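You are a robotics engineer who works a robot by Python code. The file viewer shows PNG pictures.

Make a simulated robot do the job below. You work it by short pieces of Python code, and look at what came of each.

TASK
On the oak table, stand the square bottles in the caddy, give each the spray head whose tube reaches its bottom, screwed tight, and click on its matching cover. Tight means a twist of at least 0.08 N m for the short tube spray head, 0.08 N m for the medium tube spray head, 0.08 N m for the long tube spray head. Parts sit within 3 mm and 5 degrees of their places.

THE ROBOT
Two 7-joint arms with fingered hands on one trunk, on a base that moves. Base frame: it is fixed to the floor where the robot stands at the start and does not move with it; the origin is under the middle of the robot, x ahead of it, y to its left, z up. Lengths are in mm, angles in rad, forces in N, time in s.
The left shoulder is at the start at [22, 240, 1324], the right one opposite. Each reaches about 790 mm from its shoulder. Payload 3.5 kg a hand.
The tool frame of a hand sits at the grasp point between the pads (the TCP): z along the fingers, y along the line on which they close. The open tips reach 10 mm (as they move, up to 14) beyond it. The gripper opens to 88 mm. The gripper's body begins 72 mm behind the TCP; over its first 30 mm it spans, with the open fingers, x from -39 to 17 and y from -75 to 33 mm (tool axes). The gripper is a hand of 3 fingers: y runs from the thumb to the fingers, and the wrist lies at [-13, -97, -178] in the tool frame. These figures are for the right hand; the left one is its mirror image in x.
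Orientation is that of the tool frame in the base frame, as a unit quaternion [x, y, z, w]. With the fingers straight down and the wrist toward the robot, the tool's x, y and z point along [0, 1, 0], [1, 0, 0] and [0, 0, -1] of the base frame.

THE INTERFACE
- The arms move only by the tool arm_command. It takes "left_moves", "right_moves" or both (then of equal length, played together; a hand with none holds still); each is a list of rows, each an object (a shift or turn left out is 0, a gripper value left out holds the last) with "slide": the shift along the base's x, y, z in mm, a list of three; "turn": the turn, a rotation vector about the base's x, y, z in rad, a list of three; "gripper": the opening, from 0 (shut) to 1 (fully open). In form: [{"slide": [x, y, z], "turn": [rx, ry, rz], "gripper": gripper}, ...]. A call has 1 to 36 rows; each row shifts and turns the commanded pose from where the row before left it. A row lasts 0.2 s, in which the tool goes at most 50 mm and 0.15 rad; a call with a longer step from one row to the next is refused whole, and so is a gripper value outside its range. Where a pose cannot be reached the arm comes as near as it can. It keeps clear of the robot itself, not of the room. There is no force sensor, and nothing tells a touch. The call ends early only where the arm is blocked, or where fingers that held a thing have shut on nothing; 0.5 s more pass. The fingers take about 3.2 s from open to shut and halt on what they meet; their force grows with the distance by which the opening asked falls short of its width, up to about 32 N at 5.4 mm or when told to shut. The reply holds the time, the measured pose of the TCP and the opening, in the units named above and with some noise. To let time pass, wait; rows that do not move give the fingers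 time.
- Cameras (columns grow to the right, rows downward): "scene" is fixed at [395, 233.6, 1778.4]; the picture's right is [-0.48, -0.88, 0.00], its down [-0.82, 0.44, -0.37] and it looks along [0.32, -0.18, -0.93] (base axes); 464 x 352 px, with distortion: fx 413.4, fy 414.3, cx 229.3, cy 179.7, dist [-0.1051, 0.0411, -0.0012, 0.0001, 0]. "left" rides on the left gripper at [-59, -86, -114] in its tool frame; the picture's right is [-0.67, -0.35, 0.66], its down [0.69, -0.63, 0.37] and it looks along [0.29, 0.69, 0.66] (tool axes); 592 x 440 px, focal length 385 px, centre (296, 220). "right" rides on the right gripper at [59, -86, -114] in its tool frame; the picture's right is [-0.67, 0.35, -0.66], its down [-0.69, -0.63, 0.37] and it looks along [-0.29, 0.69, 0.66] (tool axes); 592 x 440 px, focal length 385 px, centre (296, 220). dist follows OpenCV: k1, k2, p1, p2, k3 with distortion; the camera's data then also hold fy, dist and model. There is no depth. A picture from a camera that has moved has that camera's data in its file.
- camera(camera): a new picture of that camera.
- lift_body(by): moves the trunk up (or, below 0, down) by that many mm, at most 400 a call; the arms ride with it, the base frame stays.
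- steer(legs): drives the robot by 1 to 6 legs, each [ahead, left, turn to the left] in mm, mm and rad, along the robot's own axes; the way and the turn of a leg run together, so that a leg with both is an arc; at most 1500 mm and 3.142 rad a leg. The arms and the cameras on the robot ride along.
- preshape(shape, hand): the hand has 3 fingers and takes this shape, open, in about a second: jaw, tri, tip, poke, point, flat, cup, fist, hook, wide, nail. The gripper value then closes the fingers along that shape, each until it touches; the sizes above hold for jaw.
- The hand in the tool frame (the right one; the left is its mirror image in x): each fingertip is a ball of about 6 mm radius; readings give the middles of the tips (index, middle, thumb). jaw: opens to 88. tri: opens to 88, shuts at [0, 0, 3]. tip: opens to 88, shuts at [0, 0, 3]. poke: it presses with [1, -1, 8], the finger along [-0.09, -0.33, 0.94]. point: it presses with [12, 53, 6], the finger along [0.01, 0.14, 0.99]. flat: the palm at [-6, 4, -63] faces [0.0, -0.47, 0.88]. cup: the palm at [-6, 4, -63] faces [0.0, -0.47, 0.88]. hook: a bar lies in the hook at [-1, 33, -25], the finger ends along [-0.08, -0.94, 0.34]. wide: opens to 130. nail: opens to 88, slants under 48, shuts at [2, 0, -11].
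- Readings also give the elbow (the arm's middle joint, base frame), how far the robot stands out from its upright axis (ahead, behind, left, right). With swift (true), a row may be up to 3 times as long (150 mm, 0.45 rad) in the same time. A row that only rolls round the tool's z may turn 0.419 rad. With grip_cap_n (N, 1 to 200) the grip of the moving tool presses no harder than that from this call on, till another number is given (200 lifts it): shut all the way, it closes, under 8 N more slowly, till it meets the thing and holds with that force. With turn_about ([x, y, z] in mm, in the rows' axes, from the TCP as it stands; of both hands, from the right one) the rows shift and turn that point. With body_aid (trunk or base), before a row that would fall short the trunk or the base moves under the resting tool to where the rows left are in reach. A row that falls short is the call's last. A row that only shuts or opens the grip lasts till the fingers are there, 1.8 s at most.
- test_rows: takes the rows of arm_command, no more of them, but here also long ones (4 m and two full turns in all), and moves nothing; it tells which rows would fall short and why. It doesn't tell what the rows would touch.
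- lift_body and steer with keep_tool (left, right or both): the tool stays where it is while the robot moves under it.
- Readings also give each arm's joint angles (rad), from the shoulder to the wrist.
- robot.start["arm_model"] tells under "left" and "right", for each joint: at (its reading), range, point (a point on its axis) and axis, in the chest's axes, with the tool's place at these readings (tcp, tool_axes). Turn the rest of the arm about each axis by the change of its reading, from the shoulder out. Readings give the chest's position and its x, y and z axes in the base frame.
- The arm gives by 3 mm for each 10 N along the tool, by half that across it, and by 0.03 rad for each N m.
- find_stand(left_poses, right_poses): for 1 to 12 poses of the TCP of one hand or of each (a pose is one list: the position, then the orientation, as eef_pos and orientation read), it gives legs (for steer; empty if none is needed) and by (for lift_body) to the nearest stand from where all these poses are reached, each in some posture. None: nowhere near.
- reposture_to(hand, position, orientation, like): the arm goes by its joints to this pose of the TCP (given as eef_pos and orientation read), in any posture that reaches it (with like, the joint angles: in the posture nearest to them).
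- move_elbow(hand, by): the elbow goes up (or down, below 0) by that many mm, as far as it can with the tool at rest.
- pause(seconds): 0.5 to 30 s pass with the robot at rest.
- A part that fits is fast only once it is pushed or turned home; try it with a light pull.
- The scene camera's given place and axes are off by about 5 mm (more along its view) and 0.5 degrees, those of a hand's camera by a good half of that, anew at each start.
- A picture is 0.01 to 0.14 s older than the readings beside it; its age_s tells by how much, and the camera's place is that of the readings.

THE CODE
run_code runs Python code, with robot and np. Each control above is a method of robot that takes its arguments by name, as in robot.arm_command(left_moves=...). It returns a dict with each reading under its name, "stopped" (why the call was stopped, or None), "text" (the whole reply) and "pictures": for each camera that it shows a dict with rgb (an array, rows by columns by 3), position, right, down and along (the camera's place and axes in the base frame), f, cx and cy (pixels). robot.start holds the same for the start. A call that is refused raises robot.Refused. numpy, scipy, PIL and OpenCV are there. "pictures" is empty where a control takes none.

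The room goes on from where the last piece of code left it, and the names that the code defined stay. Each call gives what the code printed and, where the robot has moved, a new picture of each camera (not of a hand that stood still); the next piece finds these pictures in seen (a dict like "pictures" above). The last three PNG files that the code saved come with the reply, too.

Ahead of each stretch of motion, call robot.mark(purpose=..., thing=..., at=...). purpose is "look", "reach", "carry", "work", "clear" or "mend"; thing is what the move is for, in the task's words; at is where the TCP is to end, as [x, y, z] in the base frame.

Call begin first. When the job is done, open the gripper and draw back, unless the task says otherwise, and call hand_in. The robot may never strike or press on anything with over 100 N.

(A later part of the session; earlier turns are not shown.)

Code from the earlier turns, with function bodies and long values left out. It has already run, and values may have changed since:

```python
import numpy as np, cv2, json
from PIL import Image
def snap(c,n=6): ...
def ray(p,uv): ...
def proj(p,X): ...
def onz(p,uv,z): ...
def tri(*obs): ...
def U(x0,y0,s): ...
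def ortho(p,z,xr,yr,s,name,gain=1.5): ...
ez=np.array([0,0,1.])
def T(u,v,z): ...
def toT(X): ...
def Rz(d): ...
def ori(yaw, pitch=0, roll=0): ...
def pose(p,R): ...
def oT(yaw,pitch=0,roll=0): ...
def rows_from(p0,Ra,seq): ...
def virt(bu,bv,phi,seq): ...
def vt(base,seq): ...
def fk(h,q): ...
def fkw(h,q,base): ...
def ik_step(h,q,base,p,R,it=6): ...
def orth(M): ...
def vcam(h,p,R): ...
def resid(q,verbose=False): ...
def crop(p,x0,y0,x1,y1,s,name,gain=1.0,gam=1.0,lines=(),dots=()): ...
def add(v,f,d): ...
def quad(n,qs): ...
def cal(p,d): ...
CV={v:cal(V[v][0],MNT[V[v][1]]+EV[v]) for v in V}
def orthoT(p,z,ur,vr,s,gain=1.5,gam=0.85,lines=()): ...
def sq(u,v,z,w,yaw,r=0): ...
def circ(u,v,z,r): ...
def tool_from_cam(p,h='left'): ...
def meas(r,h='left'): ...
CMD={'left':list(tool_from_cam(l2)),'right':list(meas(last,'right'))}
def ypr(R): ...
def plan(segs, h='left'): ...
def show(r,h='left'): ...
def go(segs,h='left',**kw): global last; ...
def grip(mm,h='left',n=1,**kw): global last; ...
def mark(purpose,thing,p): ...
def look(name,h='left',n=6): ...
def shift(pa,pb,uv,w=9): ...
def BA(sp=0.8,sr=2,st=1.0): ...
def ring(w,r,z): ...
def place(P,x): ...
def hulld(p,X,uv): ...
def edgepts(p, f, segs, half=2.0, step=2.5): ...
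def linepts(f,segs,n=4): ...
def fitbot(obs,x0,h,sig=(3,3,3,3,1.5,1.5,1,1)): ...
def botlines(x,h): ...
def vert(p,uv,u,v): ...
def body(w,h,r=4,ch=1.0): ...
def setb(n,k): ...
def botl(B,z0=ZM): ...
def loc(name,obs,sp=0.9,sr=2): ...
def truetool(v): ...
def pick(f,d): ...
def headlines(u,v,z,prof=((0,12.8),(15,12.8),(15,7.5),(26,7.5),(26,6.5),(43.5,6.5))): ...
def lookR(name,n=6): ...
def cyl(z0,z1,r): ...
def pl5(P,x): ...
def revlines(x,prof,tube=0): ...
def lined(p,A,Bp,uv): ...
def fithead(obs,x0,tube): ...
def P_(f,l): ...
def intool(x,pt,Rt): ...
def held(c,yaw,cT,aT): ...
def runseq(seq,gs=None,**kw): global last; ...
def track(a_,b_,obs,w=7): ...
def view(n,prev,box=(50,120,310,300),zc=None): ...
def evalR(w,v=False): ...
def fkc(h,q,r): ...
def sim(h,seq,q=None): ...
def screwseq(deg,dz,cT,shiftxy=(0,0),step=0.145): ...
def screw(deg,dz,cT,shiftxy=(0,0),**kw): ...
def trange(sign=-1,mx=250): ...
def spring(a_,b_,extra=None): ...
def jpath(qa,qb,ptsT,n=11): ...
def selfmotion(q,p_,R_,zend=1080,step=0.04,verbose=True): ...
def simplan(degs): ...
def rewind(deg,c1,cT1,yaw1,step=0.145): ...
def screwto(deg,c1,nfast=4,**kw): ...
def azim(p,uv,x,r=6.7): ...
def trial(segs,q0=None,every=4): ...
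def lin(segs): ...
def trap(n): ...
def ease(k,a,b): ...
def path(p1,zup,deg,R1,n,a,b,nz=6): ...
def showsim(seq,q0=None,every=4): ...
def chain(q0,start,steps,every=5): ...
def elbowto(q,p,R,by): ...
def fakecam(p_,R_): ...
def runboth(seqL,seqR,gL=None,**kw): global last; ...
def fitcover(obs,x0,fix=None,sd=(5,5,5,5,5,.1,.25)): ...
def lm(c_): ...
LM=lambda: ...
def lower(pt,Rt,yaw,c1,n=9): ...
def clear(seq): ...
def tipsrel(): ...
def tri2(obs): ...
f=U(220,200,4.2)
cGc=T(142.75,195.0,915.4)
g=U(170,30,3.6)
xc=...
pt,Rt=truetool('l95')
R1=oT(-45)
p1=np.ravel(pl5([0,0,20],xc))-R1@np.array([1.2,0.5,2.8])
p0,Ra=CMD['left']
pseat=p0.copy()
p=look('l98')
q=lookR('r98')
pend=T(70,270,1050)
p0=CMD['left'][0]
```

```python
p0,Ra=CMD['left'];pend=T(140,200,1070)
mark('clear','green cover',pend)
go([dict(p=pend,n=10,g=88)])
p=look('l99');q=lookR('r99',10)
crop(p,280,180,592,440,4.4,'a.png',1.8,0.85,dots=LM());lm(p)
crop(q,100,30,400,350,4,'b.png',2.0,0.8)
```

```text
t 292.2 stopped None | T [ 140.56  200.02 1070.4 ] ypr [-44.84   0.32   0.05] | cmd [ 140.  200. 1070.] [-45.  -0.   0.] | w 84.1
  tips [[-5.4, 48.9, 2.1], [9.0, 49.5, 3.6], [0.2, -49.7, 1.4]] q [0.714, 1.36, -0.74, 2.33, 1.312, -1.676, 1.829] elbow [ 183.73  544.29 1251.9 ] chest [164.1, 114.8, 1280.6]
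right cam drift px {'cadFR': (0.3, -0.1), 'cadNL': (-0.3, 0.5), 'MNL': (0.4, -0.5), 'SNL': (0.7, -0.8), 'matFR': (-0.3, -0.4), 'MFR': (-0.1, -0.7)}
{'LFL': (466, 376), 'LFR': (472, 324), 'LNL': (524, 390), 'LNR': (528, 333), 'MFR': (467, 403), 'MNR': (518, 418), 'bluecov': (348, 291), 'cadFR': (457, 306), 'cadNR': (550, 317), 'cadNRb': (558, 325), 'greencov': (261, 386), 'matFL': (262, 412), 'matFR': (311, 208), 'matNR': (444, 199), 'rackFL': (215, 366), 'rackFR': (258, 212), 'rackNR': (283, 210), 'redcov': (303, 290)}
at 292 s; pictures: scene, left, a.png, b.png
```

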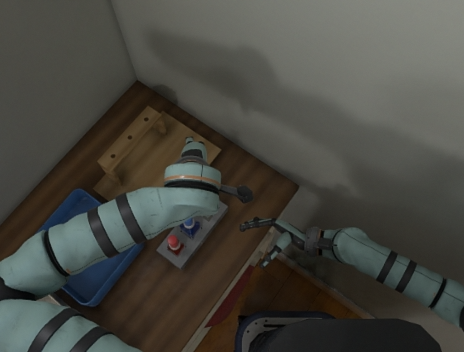

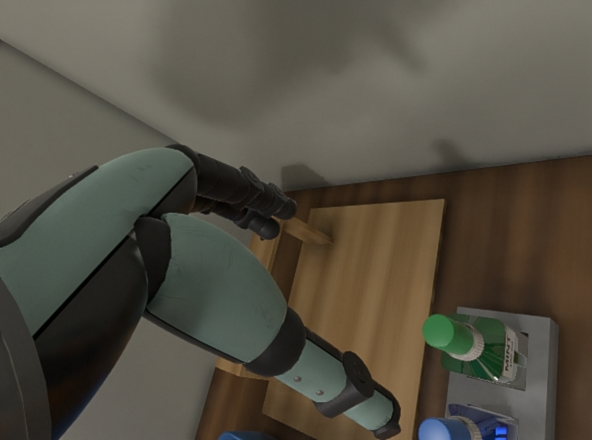

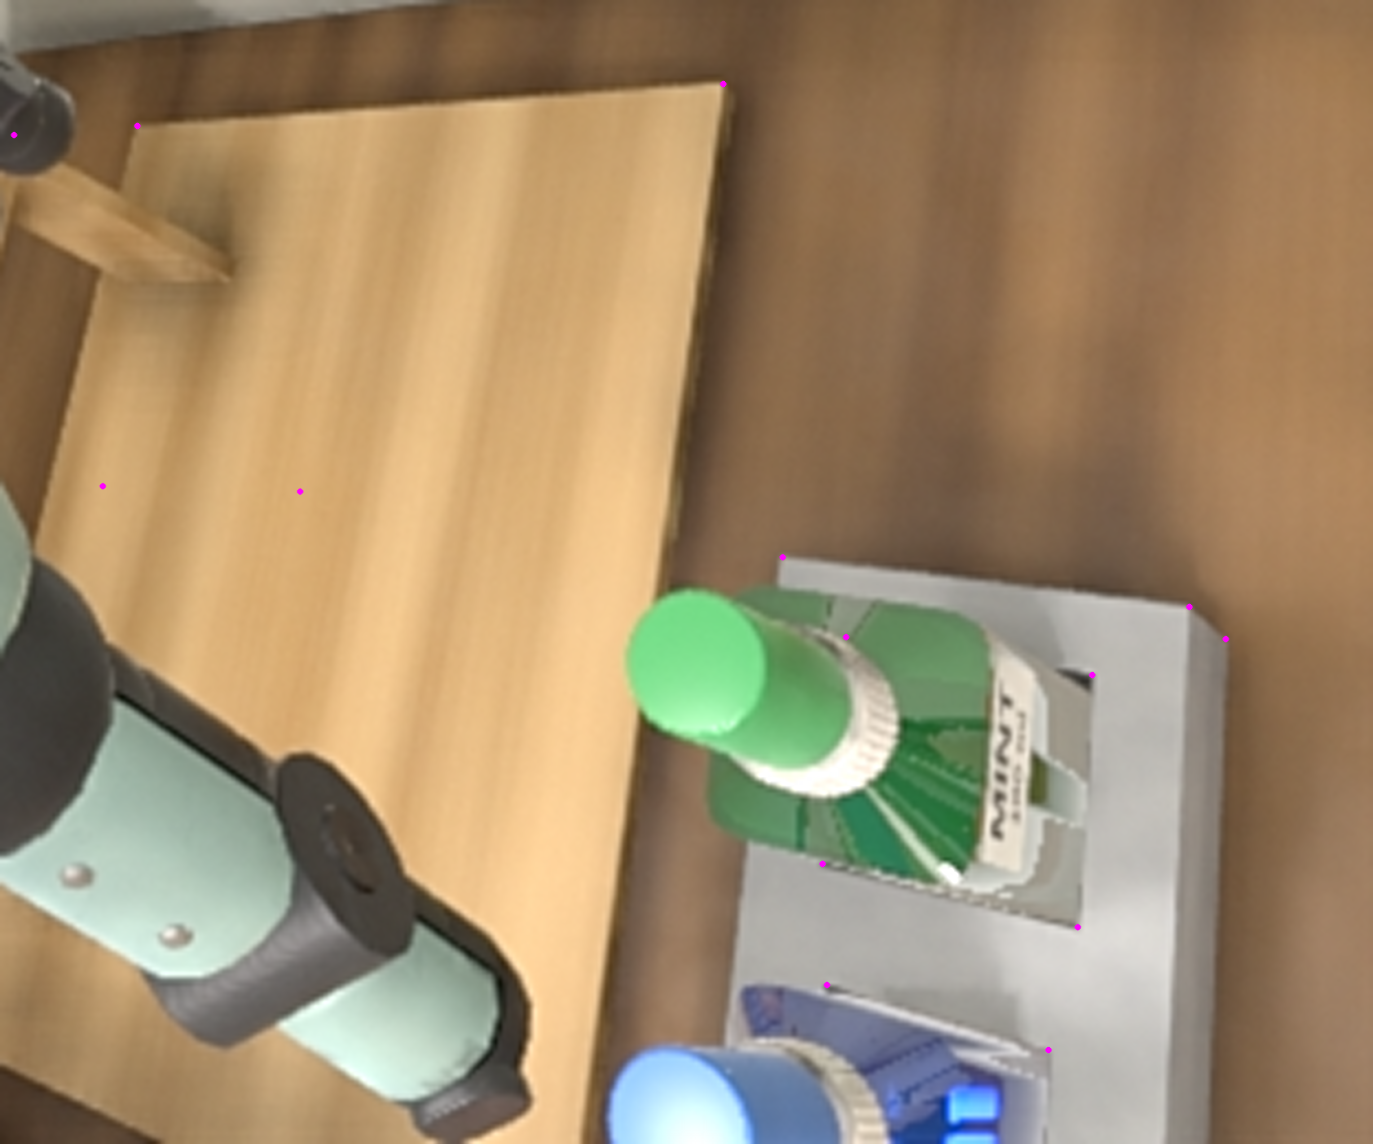

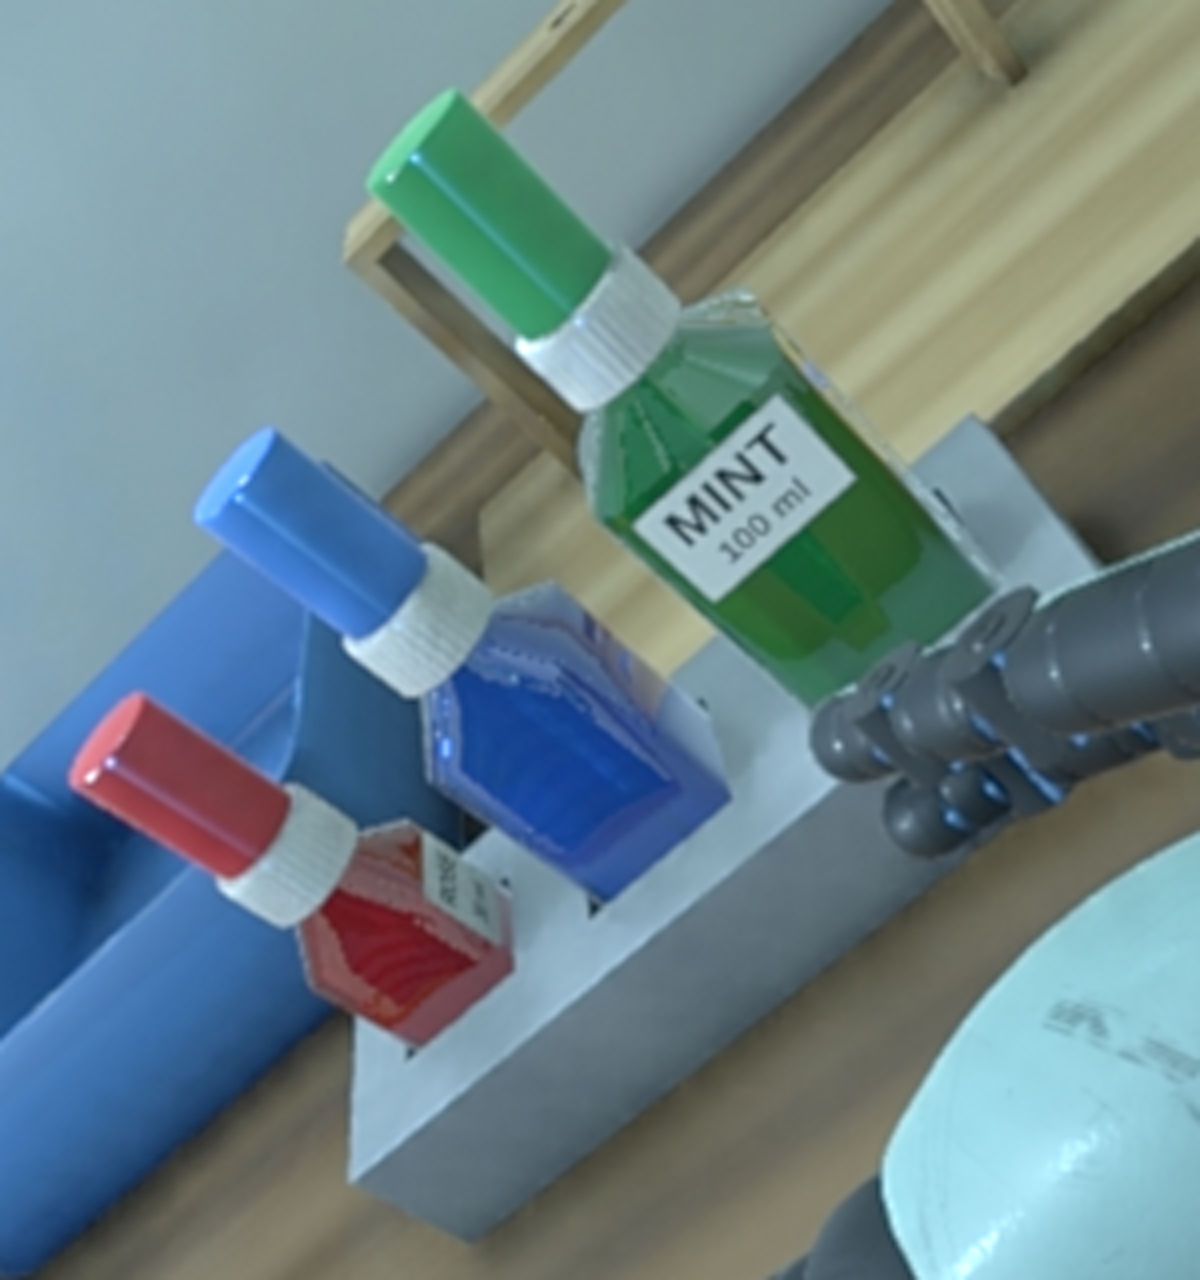

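```python
L=[]
for (u_,v_,z_) in((143.6,311,869.3),(143.1,256,885.4),(142.9,195.2,901.4)):
    L+=list(revlines([u_,v_,z_,0,0],((0,12),(14,12),(14,10),(47,10))))
crop(q,100,30,330,290,5.5,'a.png',2.0,0.8,lines=L)
crop(p,400,290,560,440,8,'b.png',1.8,0.85,lines=L)
sc=robot.camera(camera='scene')['pictures']['scene']['rgb'];s0=robot.start['pictures']['scene']['rgb']
Image.fromarray(np.clip(np.hstack([s0,sc])*1.8,0,255).astype(np.uint8)).resize((1856,704),Image.BICUBIC).save('c.png')
```

```text
at 292 s; pictures: a.png, b.png, c.png
```

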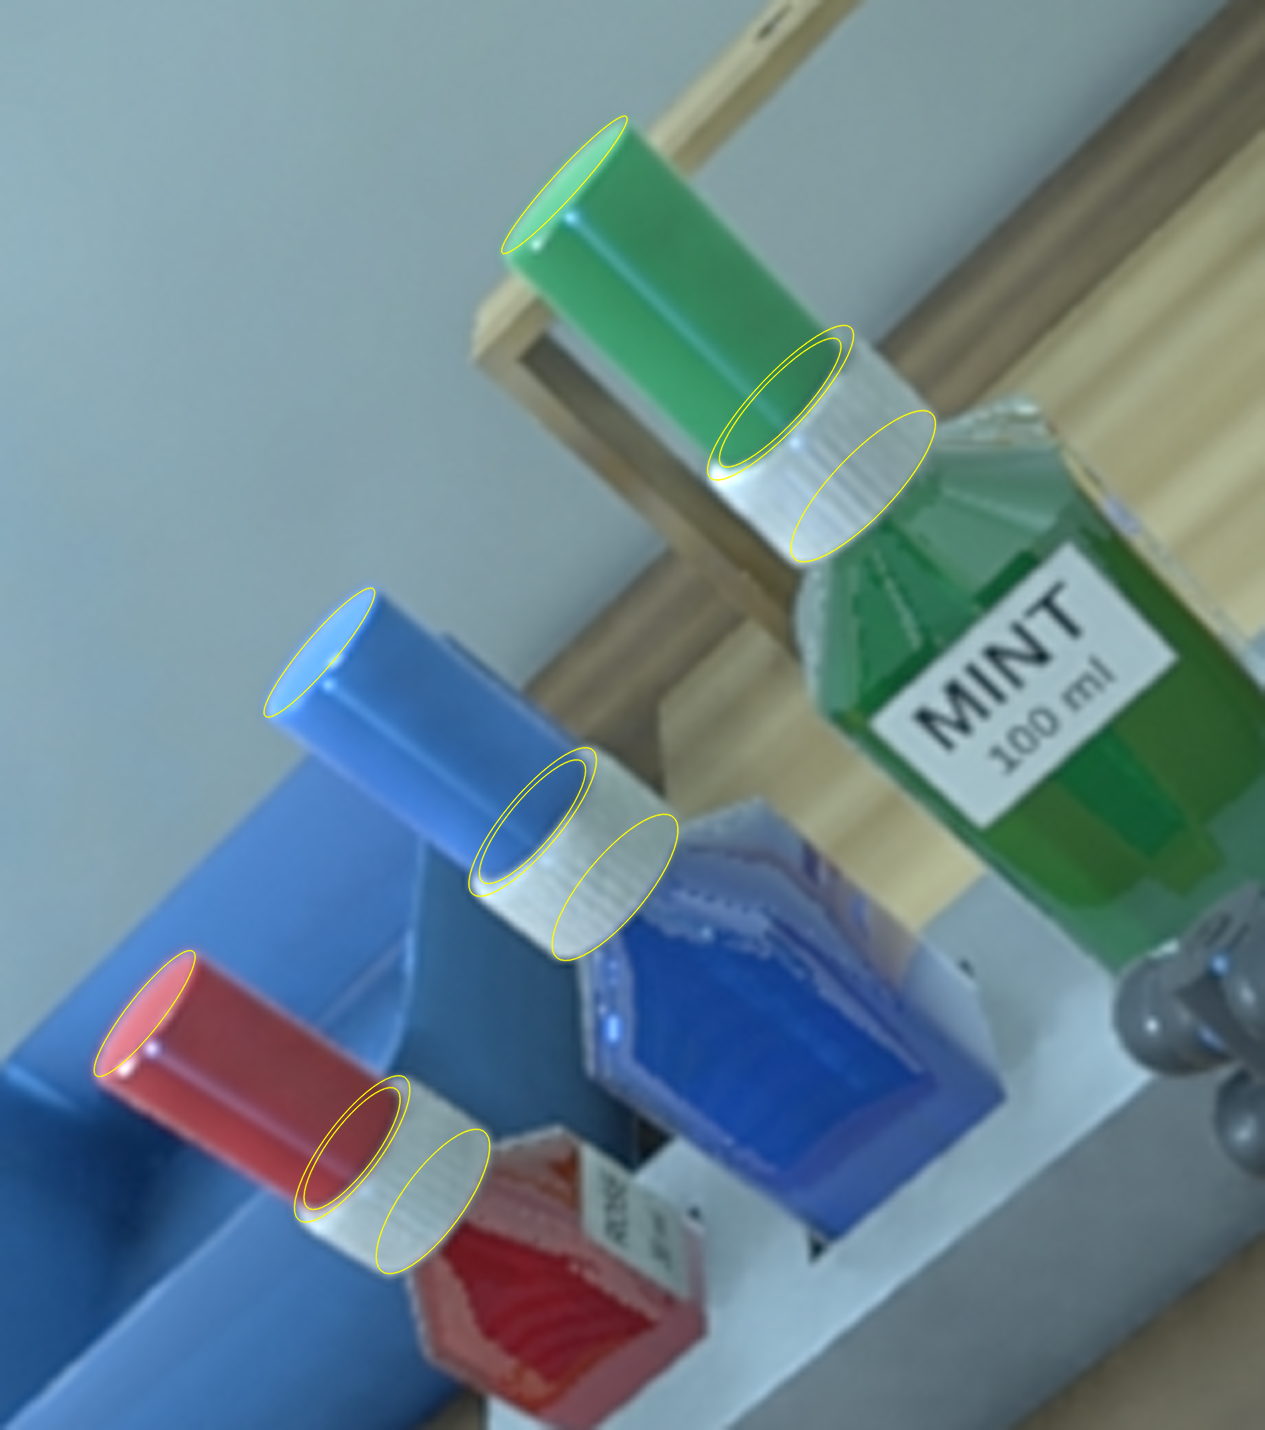

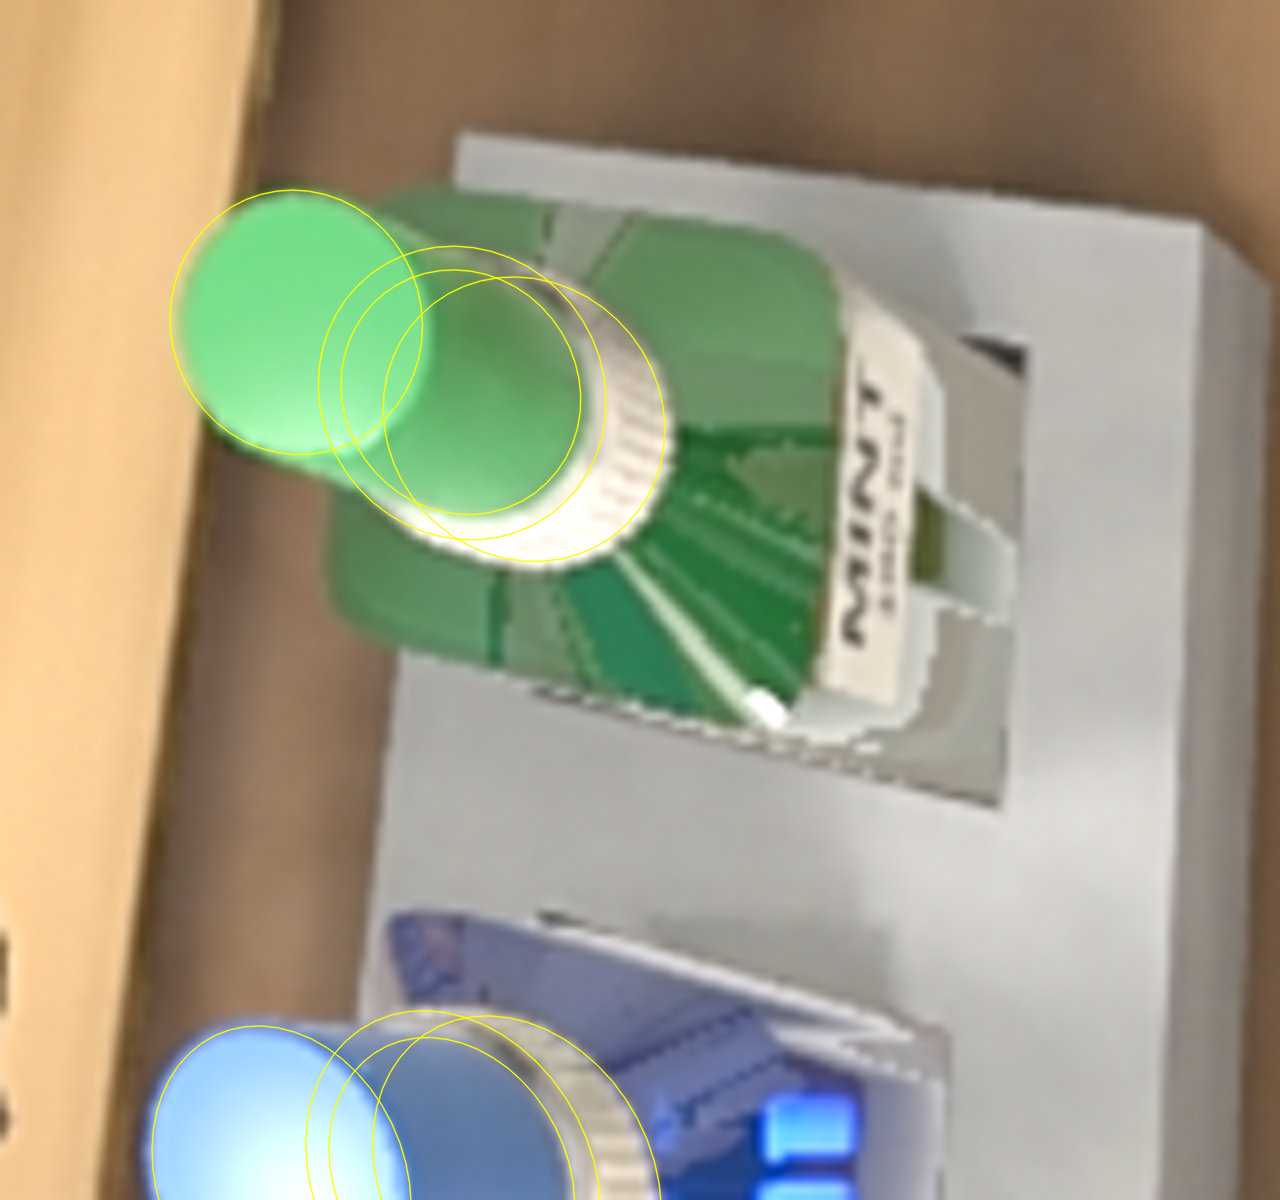

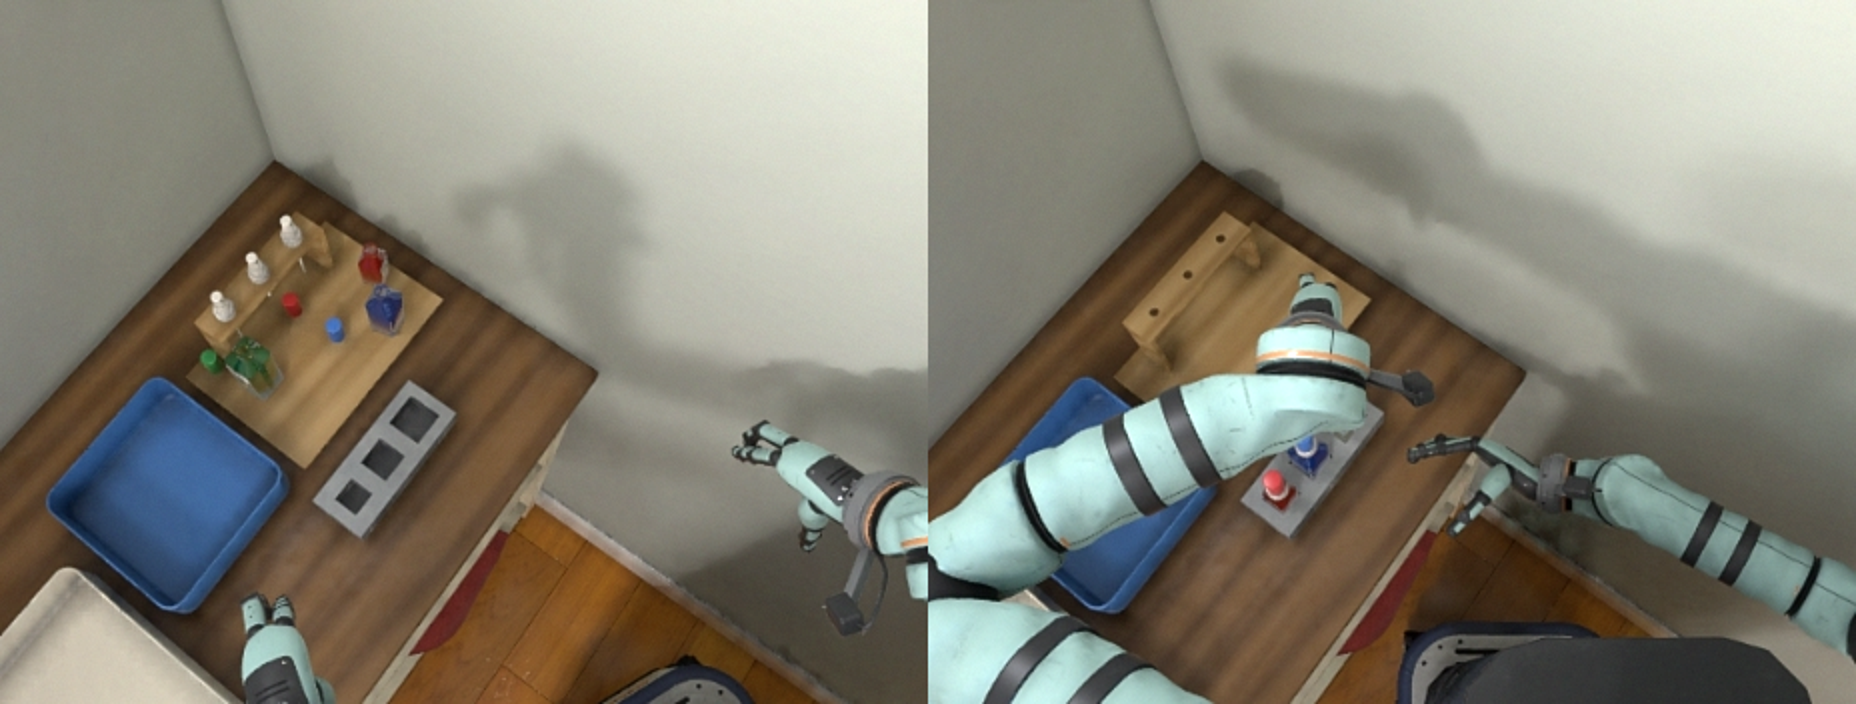

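Request:
hand_in()

```text
Handed in.
```

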